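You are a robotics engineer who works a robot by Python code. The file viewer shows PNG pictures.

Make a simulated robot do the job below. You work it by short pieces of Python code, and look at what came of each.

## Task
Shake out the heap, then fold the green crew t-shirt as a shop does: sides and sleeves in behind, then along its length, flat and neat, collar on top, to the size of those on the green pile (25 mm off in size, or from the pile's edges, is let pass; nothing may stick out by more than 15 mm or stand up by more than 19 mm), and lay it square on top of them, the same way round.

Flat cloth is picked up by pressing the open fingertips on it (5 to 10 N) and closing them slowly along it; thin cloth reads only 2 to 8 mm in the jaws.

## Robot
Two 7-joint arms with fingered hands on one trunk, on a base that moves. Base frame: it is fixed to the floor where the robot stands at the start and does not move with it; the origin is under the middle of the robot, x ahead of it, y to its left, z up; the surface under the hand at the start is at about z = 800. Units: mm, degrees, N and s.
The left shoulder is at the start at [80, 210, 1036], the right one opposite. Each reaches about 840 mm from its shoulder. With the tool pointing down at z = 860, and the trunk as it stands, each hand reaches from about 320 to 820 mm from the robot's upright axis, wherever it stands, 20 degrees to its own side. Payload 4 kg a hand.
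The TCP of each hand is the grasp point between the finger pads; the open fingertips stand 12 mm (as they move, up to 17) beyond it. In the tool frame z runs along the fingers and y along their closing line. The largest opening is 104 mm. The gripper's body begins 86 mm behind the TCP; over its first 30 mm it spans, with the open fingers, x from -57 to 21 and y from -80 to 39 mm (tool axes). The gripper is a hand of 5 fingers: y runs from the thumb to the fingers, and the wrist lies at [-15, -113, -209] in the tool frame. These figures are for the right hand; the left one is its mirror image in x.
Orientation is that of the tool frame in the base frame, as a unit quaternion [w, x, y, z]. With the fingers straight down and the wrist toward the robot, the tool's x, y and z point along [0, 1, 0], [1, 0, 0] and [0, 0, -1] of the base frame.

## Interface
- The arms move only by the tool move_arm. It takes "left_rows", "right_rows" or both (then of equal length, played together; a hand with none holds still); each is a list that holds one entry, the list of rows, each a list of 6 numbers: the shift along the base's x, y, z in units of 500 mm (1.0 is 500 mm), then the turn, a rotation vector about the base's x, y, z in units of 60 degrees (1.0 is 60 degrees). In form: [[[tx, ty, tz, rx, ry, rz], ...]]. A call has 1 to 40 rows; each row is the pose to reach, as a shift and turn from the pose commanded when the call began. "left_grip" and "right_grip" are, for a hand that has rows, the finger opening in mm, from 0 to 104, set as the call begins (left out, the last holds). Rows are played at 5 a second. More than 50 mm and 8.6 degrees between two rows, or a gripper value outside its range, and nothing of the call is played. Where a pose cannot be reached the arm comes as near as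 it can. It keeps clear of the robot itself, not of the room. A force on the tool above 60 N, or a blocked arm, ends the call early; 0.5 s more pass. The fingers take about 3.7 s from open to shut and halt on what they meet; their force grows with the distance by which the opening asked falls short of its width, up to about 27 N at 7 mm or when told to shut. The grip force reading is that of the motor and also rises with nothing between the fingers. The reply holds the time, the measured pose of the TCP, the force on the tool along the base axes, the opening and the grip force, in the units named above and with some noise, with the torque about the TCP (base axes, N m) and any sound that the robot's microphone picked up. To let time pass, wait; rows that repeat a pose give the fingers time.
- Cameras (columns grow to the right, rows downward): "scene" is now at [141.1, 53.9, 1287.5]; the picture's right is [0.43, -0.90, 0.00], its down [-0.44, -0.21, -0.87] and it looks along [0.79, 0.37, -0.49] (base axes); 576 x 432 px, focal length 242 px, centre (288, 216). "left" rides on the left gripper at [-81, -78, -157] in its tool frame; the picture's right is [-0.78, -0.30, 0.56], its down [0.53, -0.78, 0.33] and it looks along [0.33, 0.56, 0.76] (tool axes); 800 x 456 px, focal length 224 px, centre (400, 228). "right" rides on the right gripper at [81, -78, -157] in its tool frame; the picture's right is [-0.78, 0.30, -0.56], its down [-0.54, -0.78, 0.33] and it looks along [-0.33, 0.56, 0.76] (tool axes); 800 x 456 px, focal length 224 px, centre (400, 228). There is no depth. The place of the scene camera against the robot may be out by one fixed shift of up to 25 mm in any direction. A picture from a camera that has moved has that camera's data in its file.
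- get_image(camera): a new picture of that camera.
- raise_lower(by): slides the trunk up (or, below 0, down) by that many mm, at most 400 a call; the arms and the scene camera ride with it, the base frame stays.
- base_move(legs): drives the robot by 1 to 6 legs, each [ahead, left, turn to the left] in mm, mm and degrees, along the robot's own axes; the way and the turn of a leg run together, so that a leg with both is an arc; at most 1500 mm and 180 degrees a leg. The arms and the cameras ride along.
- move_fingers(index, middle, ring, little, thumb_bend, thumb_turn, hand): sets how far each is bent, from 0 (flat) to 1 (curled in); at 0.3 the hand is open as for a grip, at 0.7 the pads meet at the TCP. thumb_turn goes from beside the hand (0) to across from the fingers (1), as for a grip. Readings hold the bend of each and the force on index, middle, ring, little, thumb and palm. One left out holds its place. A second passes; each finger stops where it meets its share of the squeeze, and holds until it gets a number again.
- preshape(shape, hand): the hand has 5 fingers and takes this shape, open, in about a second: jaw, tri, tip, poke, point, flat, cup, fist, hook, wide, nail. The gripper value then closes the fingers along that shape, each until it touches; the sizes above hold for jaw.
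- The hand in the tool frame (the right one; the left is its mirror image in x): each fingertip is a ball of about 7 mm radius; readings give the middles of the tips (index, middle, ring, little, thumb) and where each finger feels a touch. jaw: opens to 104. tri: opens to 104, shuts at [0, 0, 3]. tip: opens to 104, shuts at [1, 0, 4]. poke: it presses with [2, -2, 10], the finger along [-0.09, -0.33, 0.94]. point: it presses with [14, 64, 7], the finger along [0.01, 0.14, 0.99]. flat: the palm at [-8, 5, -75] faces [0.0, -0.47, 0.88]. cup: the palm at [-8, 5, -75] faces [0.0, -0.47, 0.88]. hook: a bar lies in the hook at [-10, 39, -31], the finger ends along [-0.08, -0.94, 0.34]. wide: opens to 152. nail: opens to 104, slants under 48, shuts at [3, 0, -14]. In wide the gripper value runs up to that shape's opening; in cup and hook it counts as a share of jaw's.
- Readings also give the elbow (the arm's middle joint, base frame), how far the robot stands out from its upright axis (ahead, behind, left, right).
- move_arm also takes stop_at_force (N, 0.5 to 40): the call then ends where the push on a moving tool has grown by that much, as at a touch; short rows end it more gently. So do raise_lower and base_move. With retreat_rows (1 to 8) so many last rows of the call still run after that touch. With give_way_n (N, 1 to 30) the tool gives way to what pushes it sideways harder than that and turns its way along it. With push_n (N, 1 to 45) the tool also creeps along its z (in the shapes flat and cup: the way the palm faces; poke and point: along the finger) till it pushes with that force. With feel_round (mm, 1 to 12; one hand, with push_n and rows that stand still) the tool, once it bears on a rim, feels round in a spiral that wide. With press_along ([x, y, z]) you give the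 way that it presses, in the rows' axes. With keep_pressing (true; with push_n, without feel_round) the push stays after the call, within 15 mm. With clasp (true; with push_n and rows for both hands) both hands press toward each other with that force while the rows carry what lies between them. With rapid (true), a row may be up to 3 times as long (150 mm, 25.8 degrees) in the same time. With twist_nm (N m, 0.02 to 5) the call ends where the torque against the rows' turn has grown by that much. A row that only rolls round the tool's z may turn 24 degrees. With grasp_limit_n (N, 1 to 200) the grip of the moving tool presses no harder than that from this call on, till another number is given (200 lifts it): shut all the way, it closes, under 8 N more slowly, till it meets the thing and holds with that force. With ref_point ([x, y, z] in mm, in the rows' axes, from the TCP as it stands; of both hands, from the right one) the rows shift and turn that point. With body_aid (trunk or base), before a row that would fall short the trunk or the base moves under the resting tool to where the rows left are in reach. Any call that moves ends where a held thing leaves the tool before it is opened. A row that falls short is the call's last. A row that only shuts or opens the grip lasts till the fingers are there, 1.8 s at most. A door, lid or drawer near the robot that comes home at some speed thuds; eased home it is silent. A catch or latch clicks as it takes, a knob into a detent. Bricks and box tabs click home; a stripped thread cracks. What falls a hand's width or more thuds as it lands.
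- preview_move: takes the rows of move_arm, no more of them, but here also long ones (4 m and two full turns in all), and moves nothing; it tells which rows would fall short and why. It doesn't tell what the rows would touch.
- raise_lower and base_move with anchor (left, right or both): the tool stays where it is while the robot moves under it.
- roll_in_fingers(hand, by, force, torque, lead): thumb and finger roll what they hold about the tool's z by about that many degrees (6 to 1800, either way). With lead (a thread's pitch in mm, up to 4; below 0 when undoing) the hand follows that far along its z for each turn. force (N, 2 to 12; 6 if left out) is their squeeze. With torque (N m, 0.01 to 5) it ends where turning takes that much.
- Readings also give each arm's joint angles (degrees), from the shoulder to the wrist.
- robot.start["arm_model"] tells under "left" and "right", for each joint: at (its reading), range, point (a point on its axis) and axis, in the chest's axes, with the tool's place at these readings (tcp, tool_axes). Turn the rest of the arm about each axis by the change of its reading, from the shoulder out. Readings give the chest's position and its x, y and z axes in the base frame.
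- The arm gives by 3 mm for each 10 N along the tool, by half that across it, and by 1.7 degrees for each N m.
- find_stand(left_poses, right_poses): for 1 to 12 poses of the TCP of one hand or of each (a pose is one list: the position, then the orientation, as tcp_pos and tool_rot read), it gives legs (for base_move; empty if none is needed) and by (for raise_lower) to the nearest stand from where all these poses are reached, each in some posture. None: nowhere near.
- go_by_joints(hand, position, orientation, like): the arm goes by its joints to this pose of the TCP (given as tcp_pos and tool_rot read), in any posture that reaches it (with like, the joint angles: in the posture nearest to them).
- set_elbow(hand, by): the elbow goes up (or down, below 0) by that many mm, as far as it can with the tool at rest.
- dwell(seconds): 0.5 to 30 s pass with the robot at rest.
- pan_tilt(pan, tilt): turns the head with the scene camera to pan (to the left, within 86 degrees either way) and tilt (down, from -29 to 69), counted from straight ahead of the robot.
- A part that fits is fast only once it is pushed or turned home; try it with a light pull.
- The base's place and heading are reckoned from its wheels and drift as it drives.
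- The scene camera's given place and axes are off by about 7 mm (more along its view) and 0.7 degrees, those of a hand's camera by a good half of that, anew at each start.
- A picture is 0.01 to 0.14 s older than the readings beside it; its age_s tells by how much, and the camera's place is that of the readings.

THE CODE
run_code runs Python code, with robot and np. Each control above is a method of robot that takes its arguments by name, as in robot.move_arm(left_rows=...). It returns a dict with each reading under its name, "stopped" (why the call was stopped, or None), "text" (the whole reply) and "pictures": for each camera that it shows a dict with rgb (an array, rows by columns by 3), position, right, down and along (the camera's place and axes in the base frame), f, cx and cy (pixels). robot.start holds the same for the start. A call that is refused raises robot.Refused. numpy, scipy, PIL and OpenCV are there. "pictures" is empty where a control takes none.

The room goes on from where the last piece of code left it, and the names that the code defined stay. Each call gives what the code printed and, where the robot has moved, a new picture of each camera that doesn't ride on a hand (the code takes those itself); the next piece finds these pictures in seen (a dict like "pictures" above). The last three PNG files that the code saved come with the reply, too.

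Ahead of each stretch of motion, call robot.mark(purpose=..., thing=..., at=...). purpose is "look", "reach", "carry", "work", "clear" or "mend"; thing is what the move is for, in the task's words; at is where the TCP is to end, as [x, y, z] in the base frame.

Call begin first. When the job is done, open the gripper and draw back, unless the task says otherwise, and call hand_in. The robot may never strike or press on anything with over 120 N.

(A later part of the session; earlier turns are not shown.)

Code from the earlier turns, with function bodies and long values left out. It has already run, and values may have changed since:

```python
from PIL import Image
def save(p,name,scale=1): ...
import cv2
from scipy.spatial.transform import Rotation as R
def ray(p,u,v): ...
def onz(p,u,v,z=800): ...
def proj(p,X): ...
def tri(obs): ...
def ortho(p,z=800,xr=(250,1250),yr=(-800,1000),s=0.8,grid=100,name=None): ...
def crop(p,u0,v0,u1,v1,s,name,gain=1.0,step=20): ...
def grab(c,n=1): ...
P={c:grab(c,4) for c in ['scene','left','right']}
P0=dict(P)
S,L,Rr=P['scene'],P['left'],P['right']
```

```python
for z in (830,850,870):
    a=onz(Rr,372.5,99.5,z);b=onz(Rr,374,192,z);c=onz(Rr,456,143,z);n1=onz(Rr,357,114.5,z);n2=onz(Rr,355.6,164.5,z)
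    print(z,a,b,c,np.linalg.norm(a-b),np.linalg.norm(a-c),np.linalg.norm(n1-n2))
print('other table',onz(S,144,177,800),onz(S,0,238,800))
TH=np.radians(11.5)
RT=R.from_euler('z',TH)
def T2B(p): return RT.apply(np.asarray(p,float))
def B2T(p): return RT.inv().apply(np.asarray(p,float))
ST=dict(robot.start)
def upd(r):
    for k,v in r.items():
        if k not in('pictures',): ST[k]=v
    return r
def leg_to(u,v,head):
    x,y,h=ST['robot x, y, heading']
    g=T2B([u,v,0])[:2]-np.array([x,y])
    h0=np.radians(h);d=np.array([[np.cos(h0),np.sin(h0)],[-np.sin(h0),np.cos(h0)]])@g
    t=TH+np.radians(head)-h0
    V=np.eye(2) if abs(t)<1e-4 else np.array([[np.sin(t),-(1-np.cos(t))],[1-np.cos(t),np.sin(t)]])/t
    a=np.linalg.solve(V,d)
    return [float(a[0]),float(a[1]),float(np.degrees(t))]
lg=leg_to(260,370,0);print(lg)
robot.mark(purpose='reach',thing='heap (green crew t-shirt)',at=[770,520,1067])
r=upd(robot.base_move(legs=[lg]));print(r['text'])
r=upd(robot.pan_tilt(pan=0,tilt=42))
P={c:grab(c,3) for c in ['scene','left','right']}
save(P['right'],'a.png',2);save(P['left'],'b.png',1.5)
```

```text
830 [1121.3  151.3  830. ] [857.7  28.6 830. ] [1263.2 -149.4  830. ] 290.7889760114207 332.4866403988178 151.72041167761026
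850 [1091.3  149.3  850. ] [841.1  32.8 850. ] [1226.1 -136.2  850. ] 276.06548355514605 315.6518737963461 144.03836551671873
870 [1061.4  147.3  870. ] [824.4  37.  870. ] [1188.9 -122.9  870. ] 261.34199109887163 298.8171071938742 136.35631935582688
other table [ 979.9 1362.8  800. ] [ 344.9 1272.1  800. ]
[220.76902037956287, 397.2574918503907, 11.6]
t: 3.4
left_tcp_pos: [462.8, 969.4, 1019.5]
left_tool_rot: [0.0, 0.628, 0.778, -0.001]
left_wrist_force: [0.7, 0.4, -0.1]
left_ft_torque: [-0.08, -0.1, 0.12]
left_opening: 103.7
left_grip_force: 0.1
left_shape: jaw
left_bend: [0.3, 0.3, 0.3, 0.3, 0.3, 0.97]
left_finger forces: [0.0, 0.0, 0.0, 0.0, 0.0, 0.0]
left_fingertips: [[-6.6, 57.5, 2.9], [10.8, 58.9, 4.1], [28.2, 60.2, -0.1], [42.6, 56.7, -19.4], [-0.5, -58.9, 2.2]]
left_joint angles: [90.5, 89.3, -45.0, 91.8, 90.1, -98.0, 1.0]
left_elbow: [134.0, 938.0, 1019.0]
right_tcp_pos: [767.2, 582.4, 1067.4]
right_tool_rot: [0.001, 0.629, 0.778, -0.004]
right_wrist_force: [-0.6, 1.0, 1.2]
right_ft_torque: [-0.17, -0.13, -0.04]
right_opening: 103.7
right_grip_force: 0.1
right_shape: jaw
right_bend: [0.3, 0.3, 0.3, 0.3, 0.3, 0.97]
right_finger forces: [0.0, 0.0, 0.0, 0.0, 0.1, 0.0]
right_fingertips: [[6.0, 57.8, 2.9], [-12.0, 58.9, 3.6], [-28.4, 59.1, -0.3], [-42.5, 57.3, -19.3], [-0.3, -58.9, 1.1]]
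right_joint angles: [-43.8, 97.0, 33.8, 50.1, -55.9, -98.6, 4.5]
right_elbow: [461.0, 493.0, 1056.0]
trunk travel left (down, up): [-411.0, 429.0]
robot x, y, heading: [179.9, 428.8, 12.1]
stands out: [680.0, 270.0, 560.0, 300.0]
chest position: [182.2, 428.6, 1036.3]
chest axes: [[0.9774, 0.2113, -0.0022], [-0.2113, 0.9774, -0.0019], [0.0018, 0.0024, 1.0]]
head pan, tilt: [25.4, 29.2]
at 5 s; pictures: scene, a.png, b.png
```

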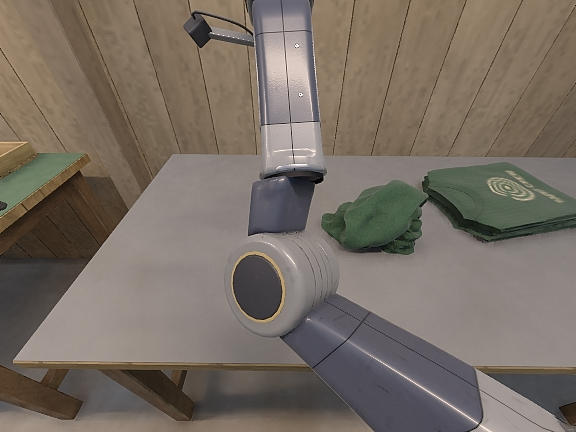

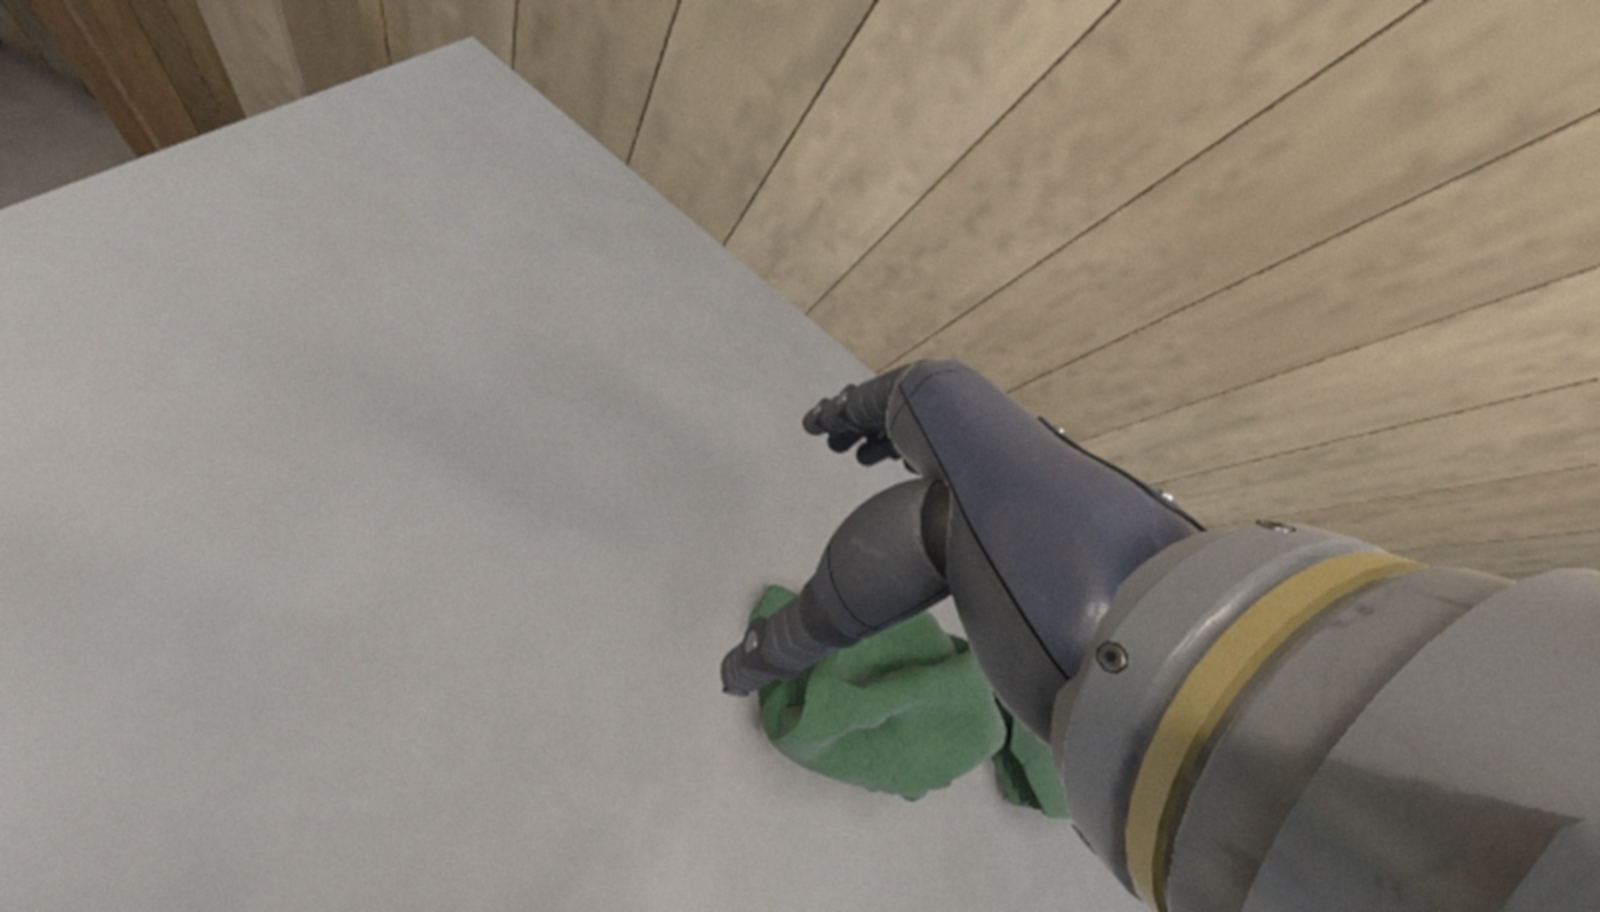

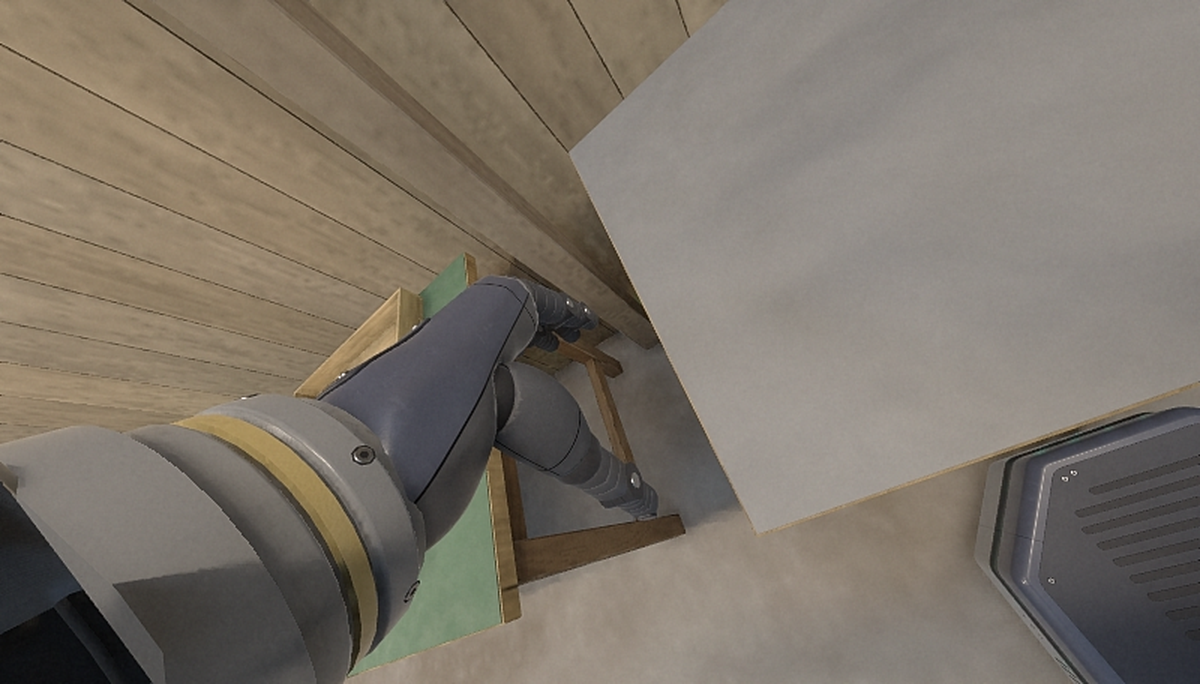

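```python
def toT(p):
    q=dict(p)
    for k in ('position','right','down','along'): q[k]=B2T(p[k])
    return q
P1=dict(P)
S,L,Rr=[toT(P[c]) for c in('scene','left','right')]
S0,L0,R0=[toT(P0[c]) for c in('scene','left','right')]
print(S['position'],S['along'],ST['head pan, tilt'])
print('far-left corner',tri([(L,380,101.3),(Rr,236,18.5)]),tri([(L,380,101.3),(Rr,236,18.5),(L0,269,199)]))
print('near-left corner',tri([(L,505,355),(L0,297.5,388)]),onz(L,505,355))
print('scene corners',onz(S,172.5,154),onz(S,12.5,361),onz(S,570,366),onz(S,570,157))
print('scene0 corners',onz(S0,194.5,181),onz(S0,57,265))
ortho(S,xr=(450,1400),yr=(-500,1000),s=1,name='a.png')
crop(S,300,140,576,270,5,'b.png',1.3)
crop(Rr,360,270,560,430,6,'c.png',1.4)
```

```text
[ 402.8  386.1 1262. ] [ 0.7  0.  -0.7] [0.1, 42.1]
far-left corner (array([1298. ,  857.6,  802.8]), [2.2764037264791503, 2.2764037264789443]) (array([1315.4,  858.1,  792. ]), [0.6684387293863208, 10.376364058079936, 10.857823610969682])
near-left corner (array([563.8, 862.4, 781.8]), [3.6333464595119627, 3.6333464595120346]) [561.  859.9 800. ]
scene corners [1269.4  852.7  800. ] [536.7 857.  800. ] [542.8 -89.5 800. ] [1272.5 -702.   800. ]
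scene0 corners [1246.   824.5  800. ] [529.8 834.4 800. ]
at 5 s; pictures: a.png, b.png, c.png
```

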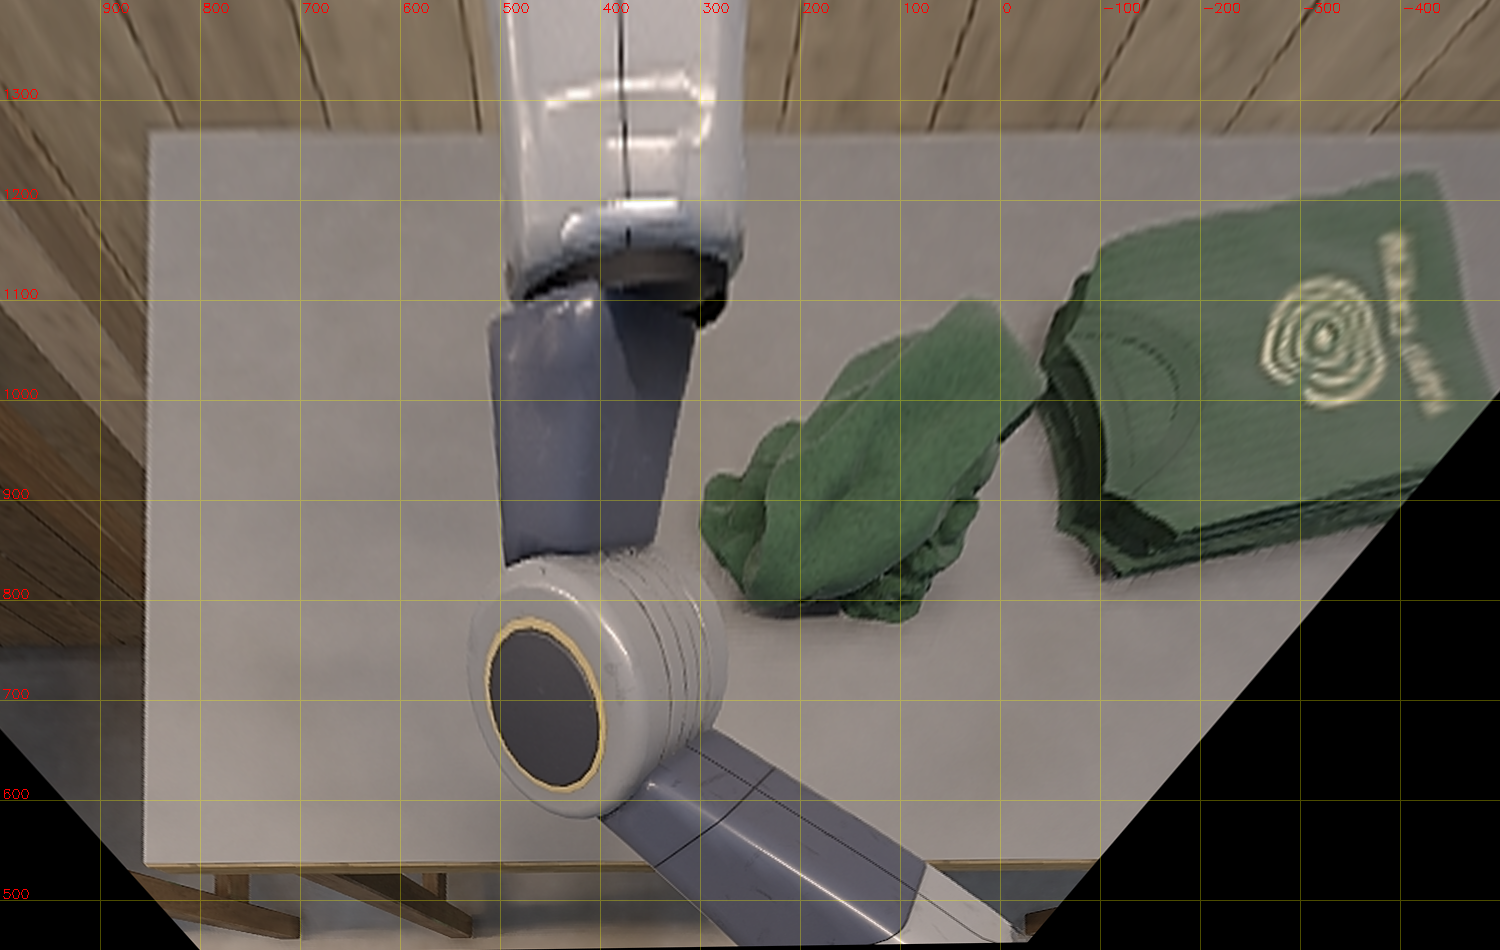

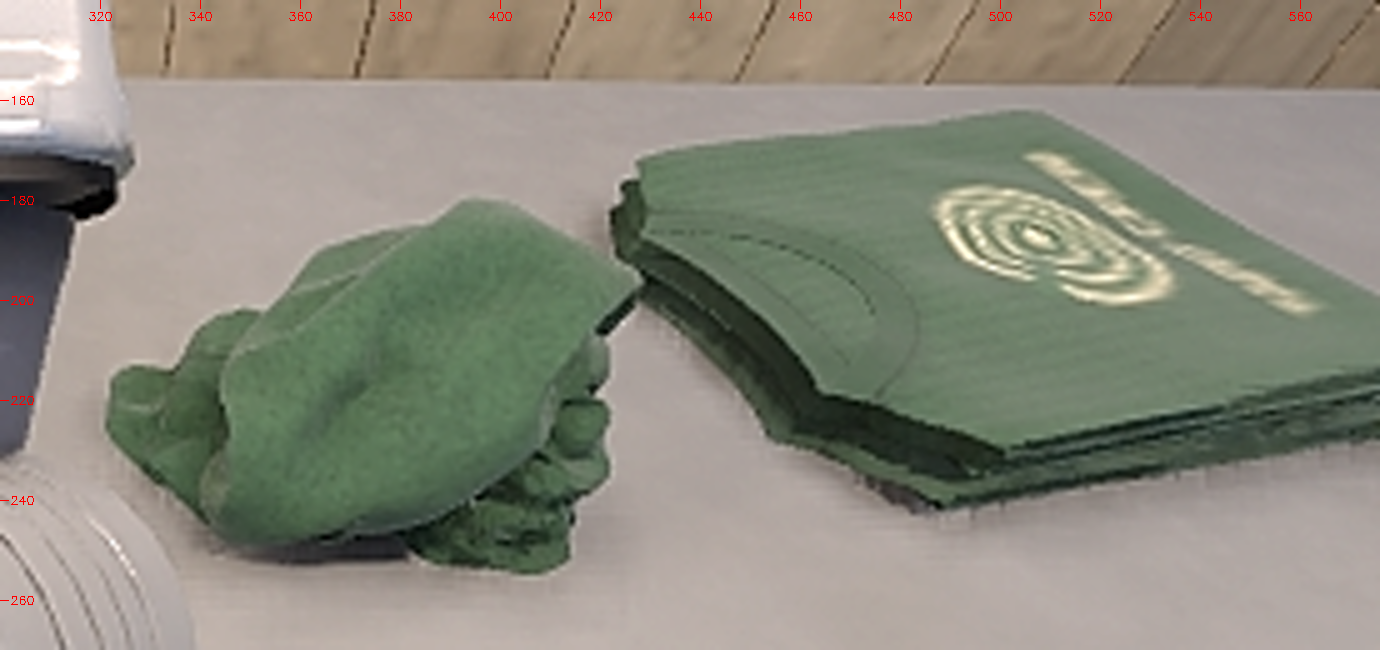

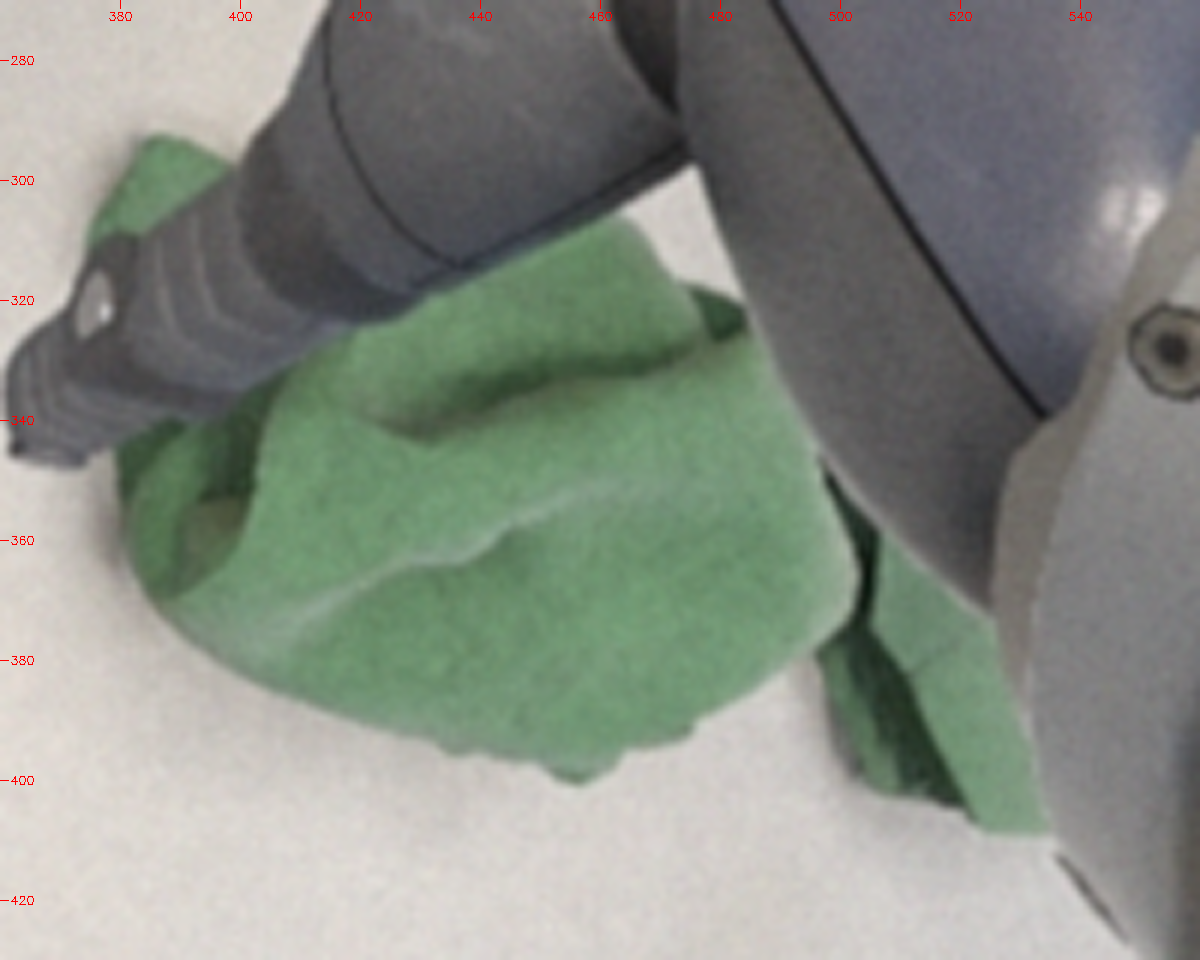

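```python
def fixS(p):
    q=toT(p); q['position']=q['position']+SOFF; return q
SOFF=np.array([19.,3,5])
S=fixS(P1['scene']);S0=fixS(P0['scene'])
print('dimple',tri([(S,372,218),(L0,428,93),(R0,197,79),(Rr,445,358)]))
print('edge corner',tri([(S,345,210),(L0,407,106),(Rr,409,333)]))
print('apex',tri([(S,428,196),(L0,461,14),(R0,293,104),(Rr,503,368)]))
print('top',tri([(S,395,180),(L0,421,33),(R0,268,52)]))
for nm,o in dict(nn=[(S,463,218),(R0,355.6,164.5)],nf=[(S,429,186),(R0,357,114.5)],sn=[(S,501,229),(R0,374,192)],sf=[(S,427.5,172),(R0,372.5,99.5)],ff=[(S,507,162),(R0,456,143)],logo=[(S,507.3,187.3),(R0,429.7,161.8)]).items(): print(nm,tri(o))

# ---------- arm model
AM=robot.start['arm_model']
def fk(side,q):
    m=AM[side];Rm=np.eye(3);t=np.zeros(3);pts=[]
    for i in range(7):
        a=np.array(m['axis'][i]);a=a/np.linalg.norm(a);p=np.array(m['point'][i])
        pts.append(Rm@p+t)
        Ri=R.from_rotvec(a*np.radians(q[i]-m['at'][i])).as_matrix()
        t=t+Rm@(p-Ri@p);Rm=Rm@Ri
    return Rm@np.array(m['tcp'])+t,Rm@np.array(m['tool_axes']).T,pts
def q2R(q): return R.from_quat([q[1],q[2],q[3],q[0]])
def R2q(r): x,y,z,w=r.as_quat(); return [float(w),float(x),float(y),float(z)]
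def pose(side):  # table frame
    return B2T(ST[side+'_tcp_pos']),RT.inv()*q2R(ST[side+'_tool_rot'])
DOWN=R.from_matrix(np.array([[0,1,0],[1,0,0],[0,0,-1]]).T)
def ori(yaw=0,pitch=0,roll=0):
    # pitch>0: fingers tip forward (away from the wrist); roll about the forward axis
    return R.from_euler('z',yaw,degrees=True)*R.from_euler('x',roll,degrees=True)*R.from_euler('y',-pitch,degrees=True)*DOWN
from scipy.optimize import least_squares
def chest(stand=None):
    if stand is None:
        return B2T(ST['chest position']),RT.inv().as_matrix()@np.array(ST['chest axes']).T
    u,v,h,z=stand
    return np.array([u+2,v,z]),R.from_euler('z',h,degrees=True).as_matrix()
def ik(side,p,r,stand=None,q0=None,margin=3):
    c,Rc=chest(stand);pl=Rc.T@(np.array(p)-c);Rl=Rc.T@r.as_matrix()
    rg=np.array(AM[side]['range']);lo=rg[:,0]+margin;hi=rg[:,1]-margin
    if q0 is None:q0=ST[side+'_joint angles']
    q0=np.clip(q0,lo+.1,hi-.1)
    def f(q):
        a,b,_=fk(side,q);return np.r_[a-pl,200*R.from_matrix(b@Rl.T).as_rotvec(),0.004*(q-q0)]
    s=least_squares(f,q0,bounds=(lo,hi),max_nfev=60)
    return s.x,float(np.linalg.norm(s.fun[:6]))
print(pose('right')[0],ik('right',*pose('right')),ST['right_joint angles'])
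from scipy.interpolate import CubicSpline,PchipInterpolator
from scipy.spatial.transform import Slerp
def path(side,wps,n,ease=True,start=None,ts=None):
    p0,r0=start if start is not None else pose(side)
    ps=[p0]+[np.array(w[0],float) for w in wps];rs=[r0]
    for w in wps: rs.append(w[1] if len(w)>1 and w[1] is not None else rs[-1])
    if ts is None:
        d=[max(np.linalg.norm(ps[i+1]-ps[i]),5.8*np.degrees((rs[i+1]*rs[i].inv()).magnitude()),1e-3) for i in range(len(wps))]
        ts=np.r_[0,np.cumsum(d)]/np.sum(d)
    else: ts=np.r_[0,ts]/ts[-1]
    x=np.arange(1,n+1)/n
    if ease:
        xx=np.linspace(0,1,401);a=min(0.3,2.5/n);v=np.minimum(1,np.minimum(xx,1-xx)/a+0.15);s=np.r_[0,np.cumsum((v[1:]+v[:-1])/2)];x=np.interp(x,xx,s/s[-1])
    pp=PchipInterpolator(ts,np.array(ps))(x);rr=Slerp(ts,R.concatenate(rs))(np.clip(x,0,ts[-1]))
    return [(pp[i],rr[i]) for i in range(n)]
def torows(side,pl,start=None):
    p0,r0=start if start is not None else pose(side)
    return [[*(T2B(p-p0)/500).tolist(),*(T2B((r*r0.inv()).as_rotvec(degrees=True))/60).tolist()] for p,r in pl]
def steps(rows):
    a=np.vstack([np.zeros(6),rows]);rr=R.from_rotvec(a[:,3:]*60,degrees=True)
    return np.linalg.norm(np.diff(a[:,:3],axis=0),axis=1).max()*500,np.degrees((rr[1:]*rr[:-1].inv()).magnitude()).max()
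def plan(left=None,right=None,n=None,vmax=46,wmax=8,ease=True,ts=None):
    for k in ([n] if n else range(1,41)):
        o={s+'_rows':[torows(s,path(s,w,k,ease,ts=ts))] for s,w in(('left',left),('right',right)) if w}
        if n or all(steps(v[0])[0]<=vmax and steps(v[0])[1]<=wmax for v in o.values()): return o
    raise ValueError('too long')
def show(r=None):
    if r is not None: print('t',r.get('t'),'stopped',r.get('stopped'))
    for s in('left','right'):
        p,ro=pose(s);m=ro.as_matrix()
        print(s,p,'z',np.round(m[:,2],2).tolist(),'y',np.round(m[:,1],2).tolist(),'F',B2T(ST[s+'_wrist_force']),'open',ST[s+'_opening'],'grip',ST[s+'_grip_force'],'ff',ST[s+'_finger forces'],'q',np.round(ST[s+'_joint angles']).tolist())
    print('chest',B2T(ST['chest position']))
    if r is not None:
        ex=[l for l in r['text'].split('\n') if not l.startswith(('left_','right_','t:','trunk','robot x','stands','chest','head'))]
        if ex: print(ex)
def go(left=None,right=None,n=None,vmax=46,wmax=8,ease=True,ts=None,hold=0,quiet=False,**kw):
    o=plan(left,right,n,vmax,wmax,ease,ts)
    for k in o: o[k][0]+= [o[k][0][-1]]*hold
    r=upd(robot.move_arm(**o,**kw))
    if not quiet: show(r)
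    return r
def prev(left=None,right=None,**kw):
    o=plan(left,right,**kw);print(len(list(o.values())[0][0]),'rows:',robot.preview_move(**o)['text'])
def mark(purpose,thing,at): robot.mark(purpose=purpose,thing=thing,at=[float(round(x)) for x in T2B(at)])
show()
prev(right=[([885,230,1010],ori(0)),([885,165,930],ori(0))])
```

```text
dimple (array([852.4, 183.8, 875.2]), [8.92296594308545, 8.371359599285197, 3.1530371243140127, 15.904924562892514])
edge corner (array([876.7, 243.6, 868.1]), [11.015630410915158, 13.578451779808548, 7.223587347819107])
apex (array([877.2,  56.9, 915.8]), [8.988424219869284, 10.306251696295938, 9.224049406540834, 6.791985597468917])
top (array([927.4, 121.2, 927.6]), [9.546633872529357, 9.900669218555635, 2.27241464976475])
nn (array([915.9, -88.6, 811.5]), [5.5065944737448635, 5.506594473744915])
nf (array([1061.7,  -52.3,  817.6]), [3.658374215451297, 3.658374215451349])
sn (array([ 853.2, -142.3,  831.3]), [6.5558734457381345, 6.555873445738174])
sf (array([1139.3,  -76.5,  824.2]), [0.972457816465155, 0.9724578164653687])
ff (array([1237.5, -416.2,  811.8]), [0.6767711462931097, 0.6767711462931614])
logo (array([1065.1, -303.3,  815. ]), [2.0376936530974072, 2.0376936530973877])
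[ 868.1  418.  1067.2] (array([-43.6,  97.2,  33.9,  48.9, -55.9, -98.2,   5.1]), 1.5236980465486375e-05) [-43.8, 97.0, 33.8, 50.1, -55.9, -98.6, 4.5]
left [ 646.8  858.  1019.5] z [-0.0, -0.0, -1.0] y [1.0, 0.01, -0.0] F [ 0.9  0.4 -0.1] open 103.7 grip 0.3 ff [0.0, 0.0, 0.0, 0.0, 0.1, 0.0] q [90.0, 89.0, -45.0, 92.0, 90.0, -98.0, 1.0]
right [ 868.1  418.  1067.2] z [-0.0, -0.01, -1.0] y [1.0, 0.01, -0.0] F [-0.4  1.2  1.1] open 103.7 grip 0.0 ff [0.0, 0.0, 0.0, 0.1, 0.0, 0.1] q [-44.0, 97.0, 34.0, 50.0, -56.0, -99.0, 4.0]
chest [ 264.1  383.7 1036.3]
9 rows: every row is in reach
right fingertips at the last pose, as now bent (base frame): [[889.0, 354.0, 928.0], [893.0, 338.0, 927.0], [897.0, 321.0, 931.0], [898.0, 306.0, 950.0], [775.0, 325.0, 929.0]]
at 5 s; pictures: scene
```

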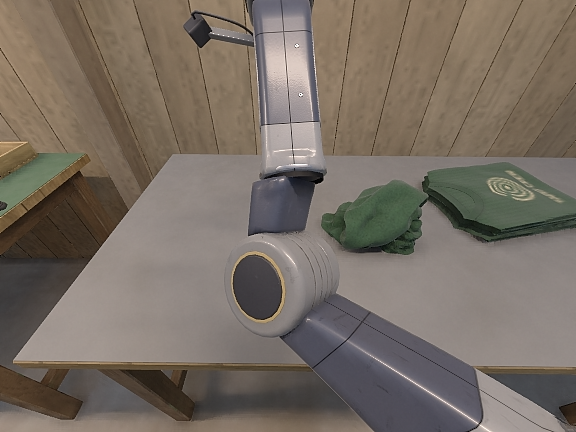

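```python
mark('reach','heap (green crew t-shirt)',[875,205,960])
r=go(right=[([872,250,1020],ori(0)),([875,205,960],ori(0))],right_grip=90)
P={c:grab(c,3) for c in ['scene','right']}
S=fixS(P['scene']);R2=toT(P['right'])
def tips(side):
    p,ro=pose(side);return p+ro.apply(np.array(ST[side+'_fingertips']))
def overlay(p,pts,name,box=None,s=3,gain=1.3):
    if box is None: box=(0,0,p['rgb'].shape[1],p['rgb'].shape[0])
    im=crop(p,*box,s,None,gain,step=20 if s>=3 else 50)
    for X in pts:
        uv=(proj(p,X)-box[:2])*s;cv2.circle(im,(int(uv[0]),int(uv[1])),3,(255,0,255),-1)
    Image.fromarray(im).save(name)
overlay(S,tips('right'),'a.png',(280,100,500,290),6)
overlay(R2,tips('right'),'b.png',(230,130,590,456),3)
print(proj(S,tips('right')))
```

```text
t 7.3 stopped None
left [ 646.8  857.9 1019.5] z [-0.0, -0.0, -1.0] y [1.0, 0.01, -0.0] F [ 2.   0.4 -1.4] open 103.7 grip 0.0 ff [0.0, 0.0, 0.0, 0.0, 0.0, 0.0] q [91.0, 89.0, -45.0, 92.0, 90.0, -98.0, 1.0]
right [873.8 204.1 961.2] z [-0.0, -0.0, -1.0] y [1.0, 0.0, -0.0] F [0.8 0.1 0.8] open 89.2 grip 0.1 ff [0.1, 0.0, 0.1, 0.0, 0.0, 0.0] q [-30.0, 80.0, 45.0, 80.0, -45.0, -99.0, -27.0]
chest [ 264.1  383.2 1036.9]
["right joints allow a turn about the tool's z of: [100.0, -100.0]"]
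[[364.8 171.8]
 [372.2 171.6]
 [379.3 169.9]
 [387.8 163.7]
 [379.3 198.2]]
at 7 s; pictures: scene, a.png, b.png
```

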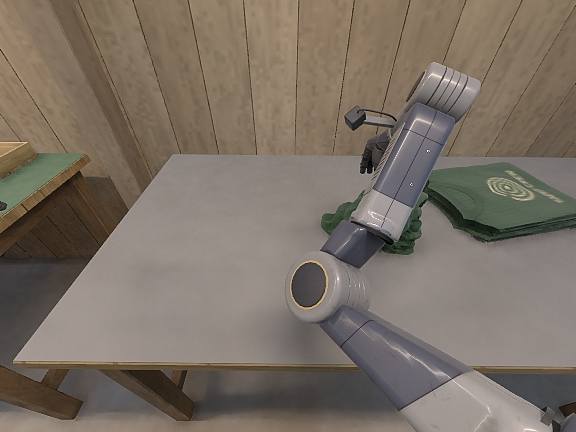

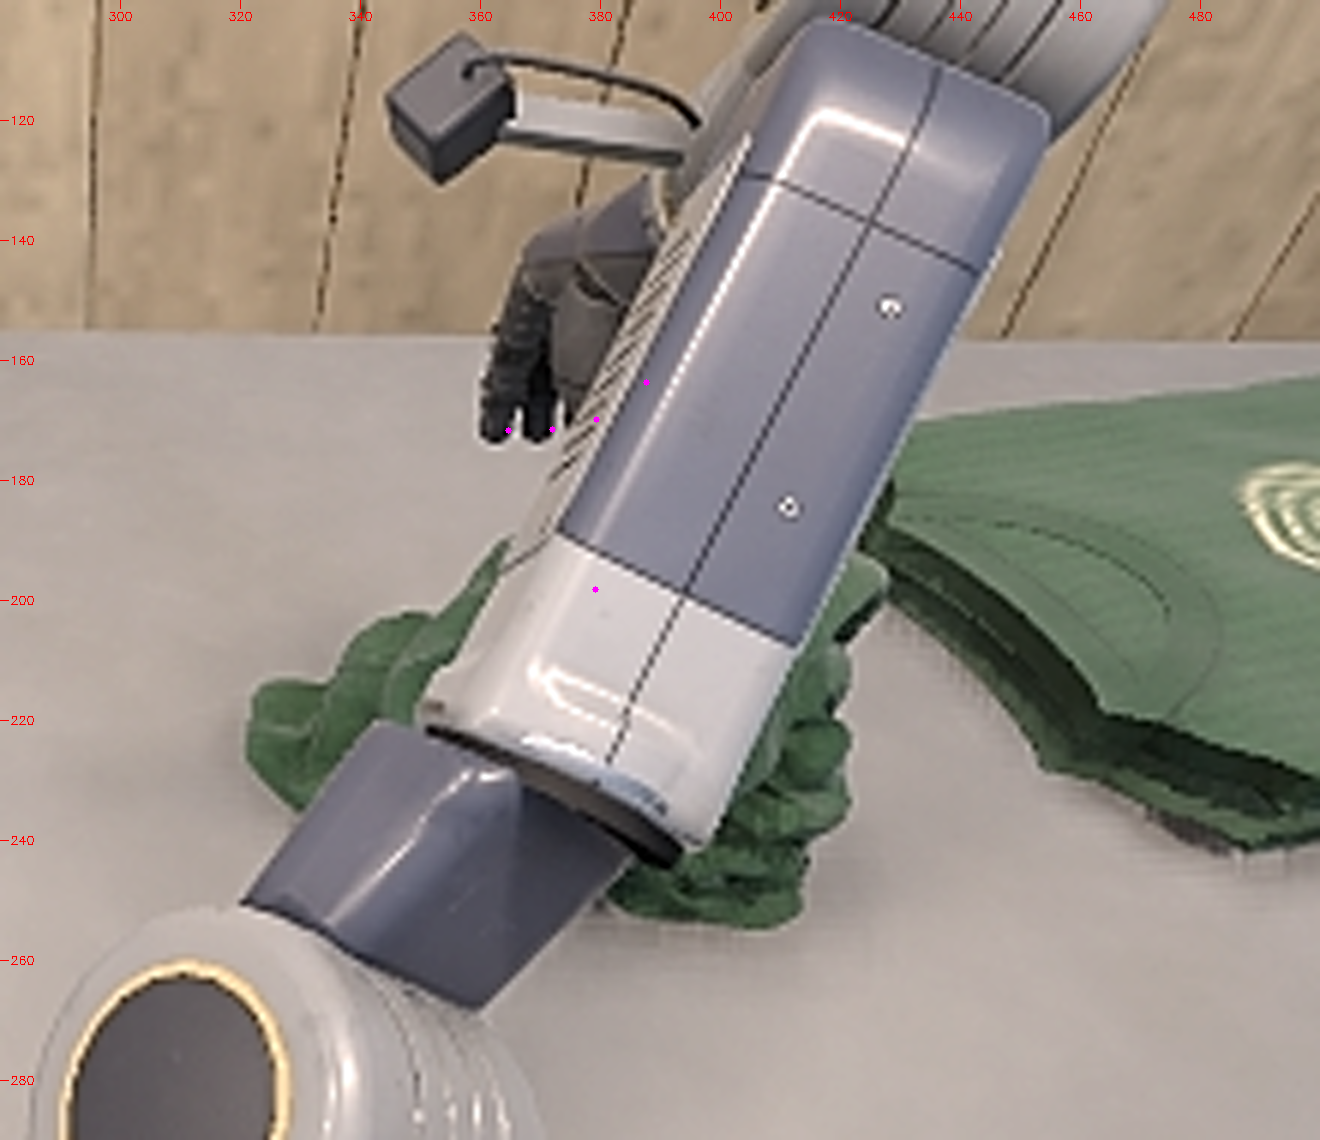

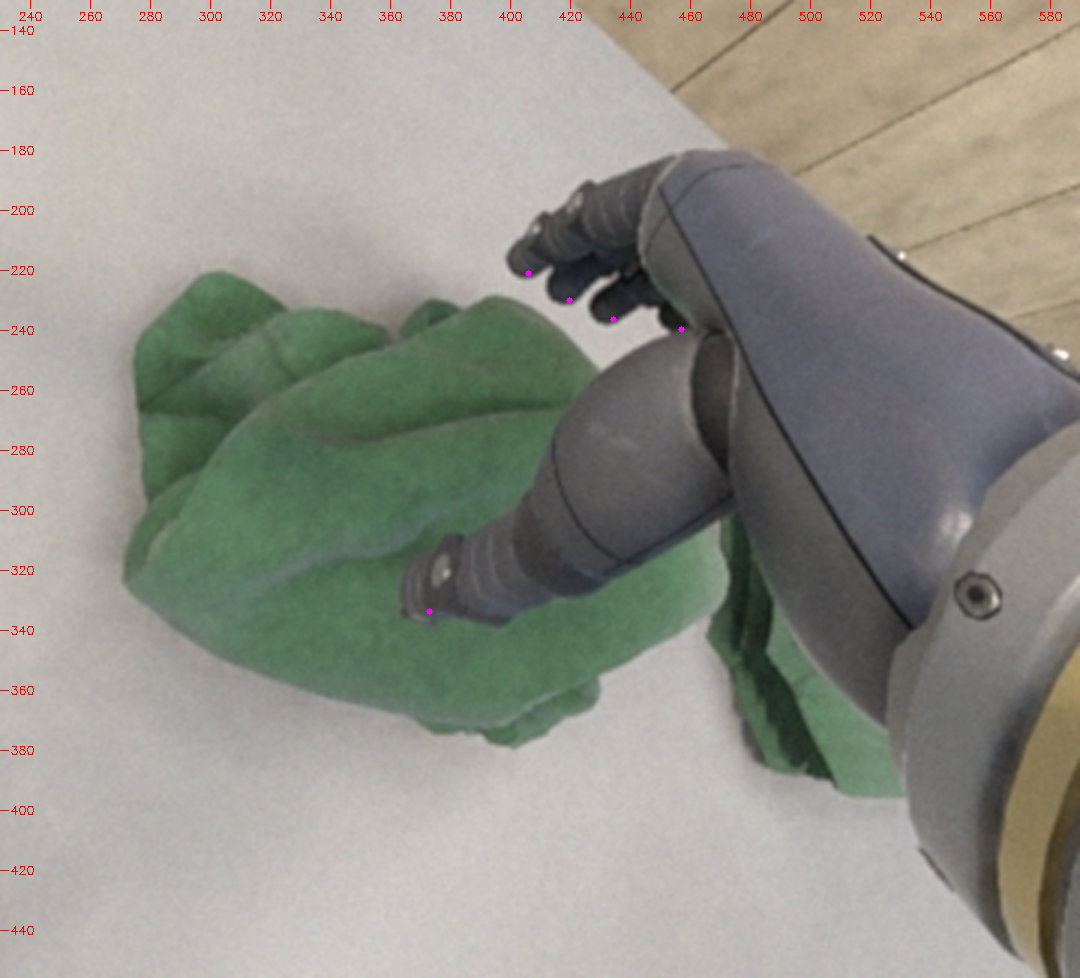

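```python
import time
print(tri([(R2,325,270),(toT(P1['right']),409,333),(fixS(P1['scene']),345,210)]))
mark('reach','heap (green crew t-shirt)',[885,195,848])
t0=time.time()
r=go(right=[([885,195,848],None)],n=5,stop_at_force=8)
p,ro=pose('right')
r=upd(robot.move_arm(right_rows=[[[0]*6]*8],right_grip=0));show(r)
print(time.time()-t0)
P={c:grab(c,2) for c in ['right']}
save(P['right'],'a.png',1.5)
```

```text
(array([871.8, 251. , 876.1]), [7.719384820820106, 4.861545547487498, 5.1472010082847905])
t 12.4 stopped None
left [ 646.7  857.9 1019.5] z [-0.0, -0.0, -1.0] y [1.0, 0.01, -0.0] F [ 1.8  0.4 -1.5] open 103.7 grip 0.0 ff [0.0, 0.0, 0.1, 0.1, 0.1, 0.0] q [90.0, 89.0, -45.0, 92.0, 90.0, -98.0, 1.0]
right [884.6 194.9 848.4] z [-0.0, -0.0, -1.0] y [1.0, 0.0, -0.0] F [ 1.5 -0.6  3.5] open 89.4 grip 0.0 ff [0.0, 0.1, 0.0, 0.0, 0.0, 0.1] q [-32.0, 66.0, 53.0, 82.0, -38.0, -87.0, -28.0]
chest [ 263.9  383.3 1036.1]
["right joints allow a turn about the tool's z of: [120.0, -110.0]"]
t 14.9 stopped None
left [ 646.8  857.9 1019.5] z [-0.0, -0.0, -1.0] y [1.0, 0.01, -0.0] F [ 2.   0.2 -1.5] open 103.7 grip 0.0 ff [0.0, 0.0, 0.0, 0.0, 0.1, 0.0] q [90.0, 89.0, -45.0, 92.0, 90.0, -98.0, 1.0]
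right [884.9 195.  848.3] z [-0.0, 0.0, -1.0] y [1.0, 0.01, -0.0] F [ 2.3 -0.7  2.8] open 12.8 grip 27.2 ff [0.0, 0.0, 0.0, 0.1, 0.1, 0.0] q [-32.0, 66.0, 53.0, 82.0, -38.0, -87.0, -29.0]
chest [ 264.1  383.2 1036.1]
["right joints allow a turn about the tool's z of: [120.0, -110.0]"]
181.3072533607483
at 15 s; pictures: scene, a.png
```

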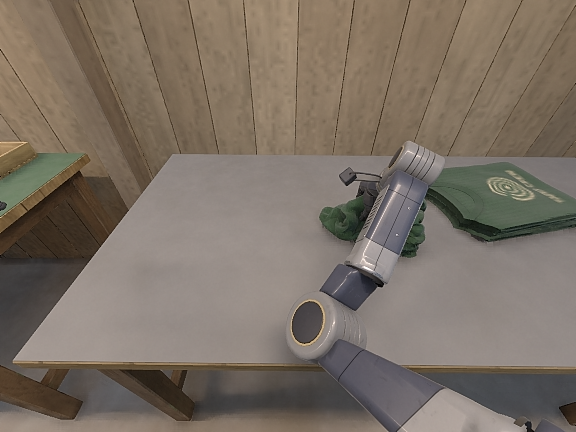

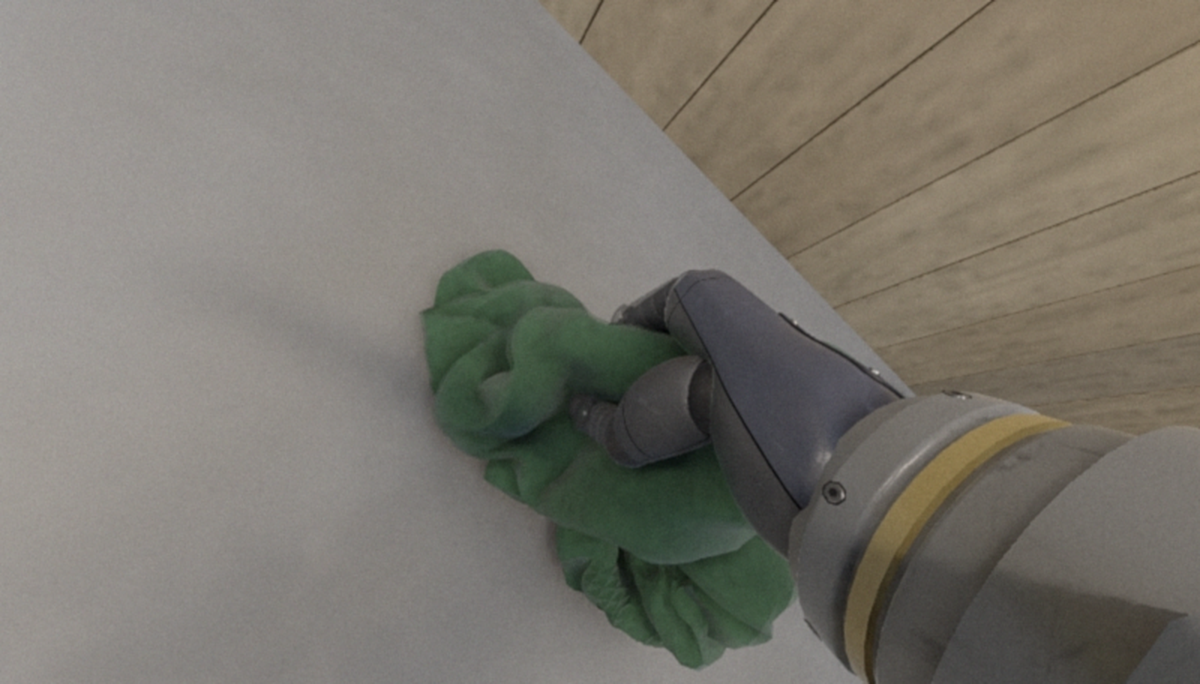

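```python
w=[([885,240,1000],ori(10,10)),([900,370,1250],ori(40,40))]
prev(right=w)
print(ik('right',*w[-1]))
mark('work','heap: lift to shake out',[900,370,1580])
r=go(right=w)
r=upd(robot.raise_lower(by=330));show(r)
P={c:grab(c,2) for c in ['scene','left','right']}
save(P['scene'],'a.png',2);save(P['left'],'b.png',1.5);save(P['right'],'c.png',1.5)
```

```text
12 rows: every row is in reach
right fingertips at the last pose, as now bent (base frame): [[812.0, 557.0, 1256.0], [825.0, 545.0, 1255.0], [836.0, 531.0, 1257.0], [842.0, 515.0, 1265.0], [800.0, 539.0, 1242.0]]
(array([-20.5, 100.2,  24. ,  60.1,   7.5, -89. , -26.6]), 0.020891987523473148)
t 19.1 stopped None
left [ 646.9  857.8 1019.5] z [-0.0, -0.0, -1.0] y [1.0, 0.01, -0.0] F [ 1.5  0.3 -0.2] open 103.7 grip 0.1 ff [0.0, 0.1, 0.0, 0.1, 0.1, 0.1] q [91.0, 90.0, -45.0, 92.0, 90.0, -98.0, 1.0]
right [ 900.   370.  1249.3] z [0.49, 0.42, -0.76] y [0.59, 0.48, 0.64] F [0.1 0.3 1. ] open 7.8 grip 28.0 ff [0.1, 0.1, 0.0, 0.1, 0.1, 0.0] q [-31.0, 107.0, 43.0, 61.0, -14.0, -89.0, -38.0]
chest [ 264.2  383.3 1035. ]
["right joints allow a turn about the tool's z of: [20.0, -30.0]"]
t 24.2 stopped None
left [ 647.1  858.5 1348.2] z [-0.0, -0.0, -1.0] y [1.0, 0.01, -0.0] F [ 0.2  0.8 -1.2] open 103.7 grip 0.1 ff [0.0, 0.1, 0.1, 0.0, 0.0, 0.0] q [91.0, 89.0, -45.0, 92.0, 90.0, -98.0, 1.0]
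right [ 900.8  369.7 1577.8] z [0.49, 0.42, -0.76] y [0.59, 0.48, 0.65] F [-0.7  1.8  0.1] open 0.0 grip 27.4 ff [0.0, 0.1, 0.0, 0.1, 0.0, 0.1] q [-32.0, 106.0, 43.0, 62.0, -14.0, -89.0, -39.0]
chest [ 265.   384.  1367.3]
at 25 s; pictures: scene, a.png, b.png, c.png
```

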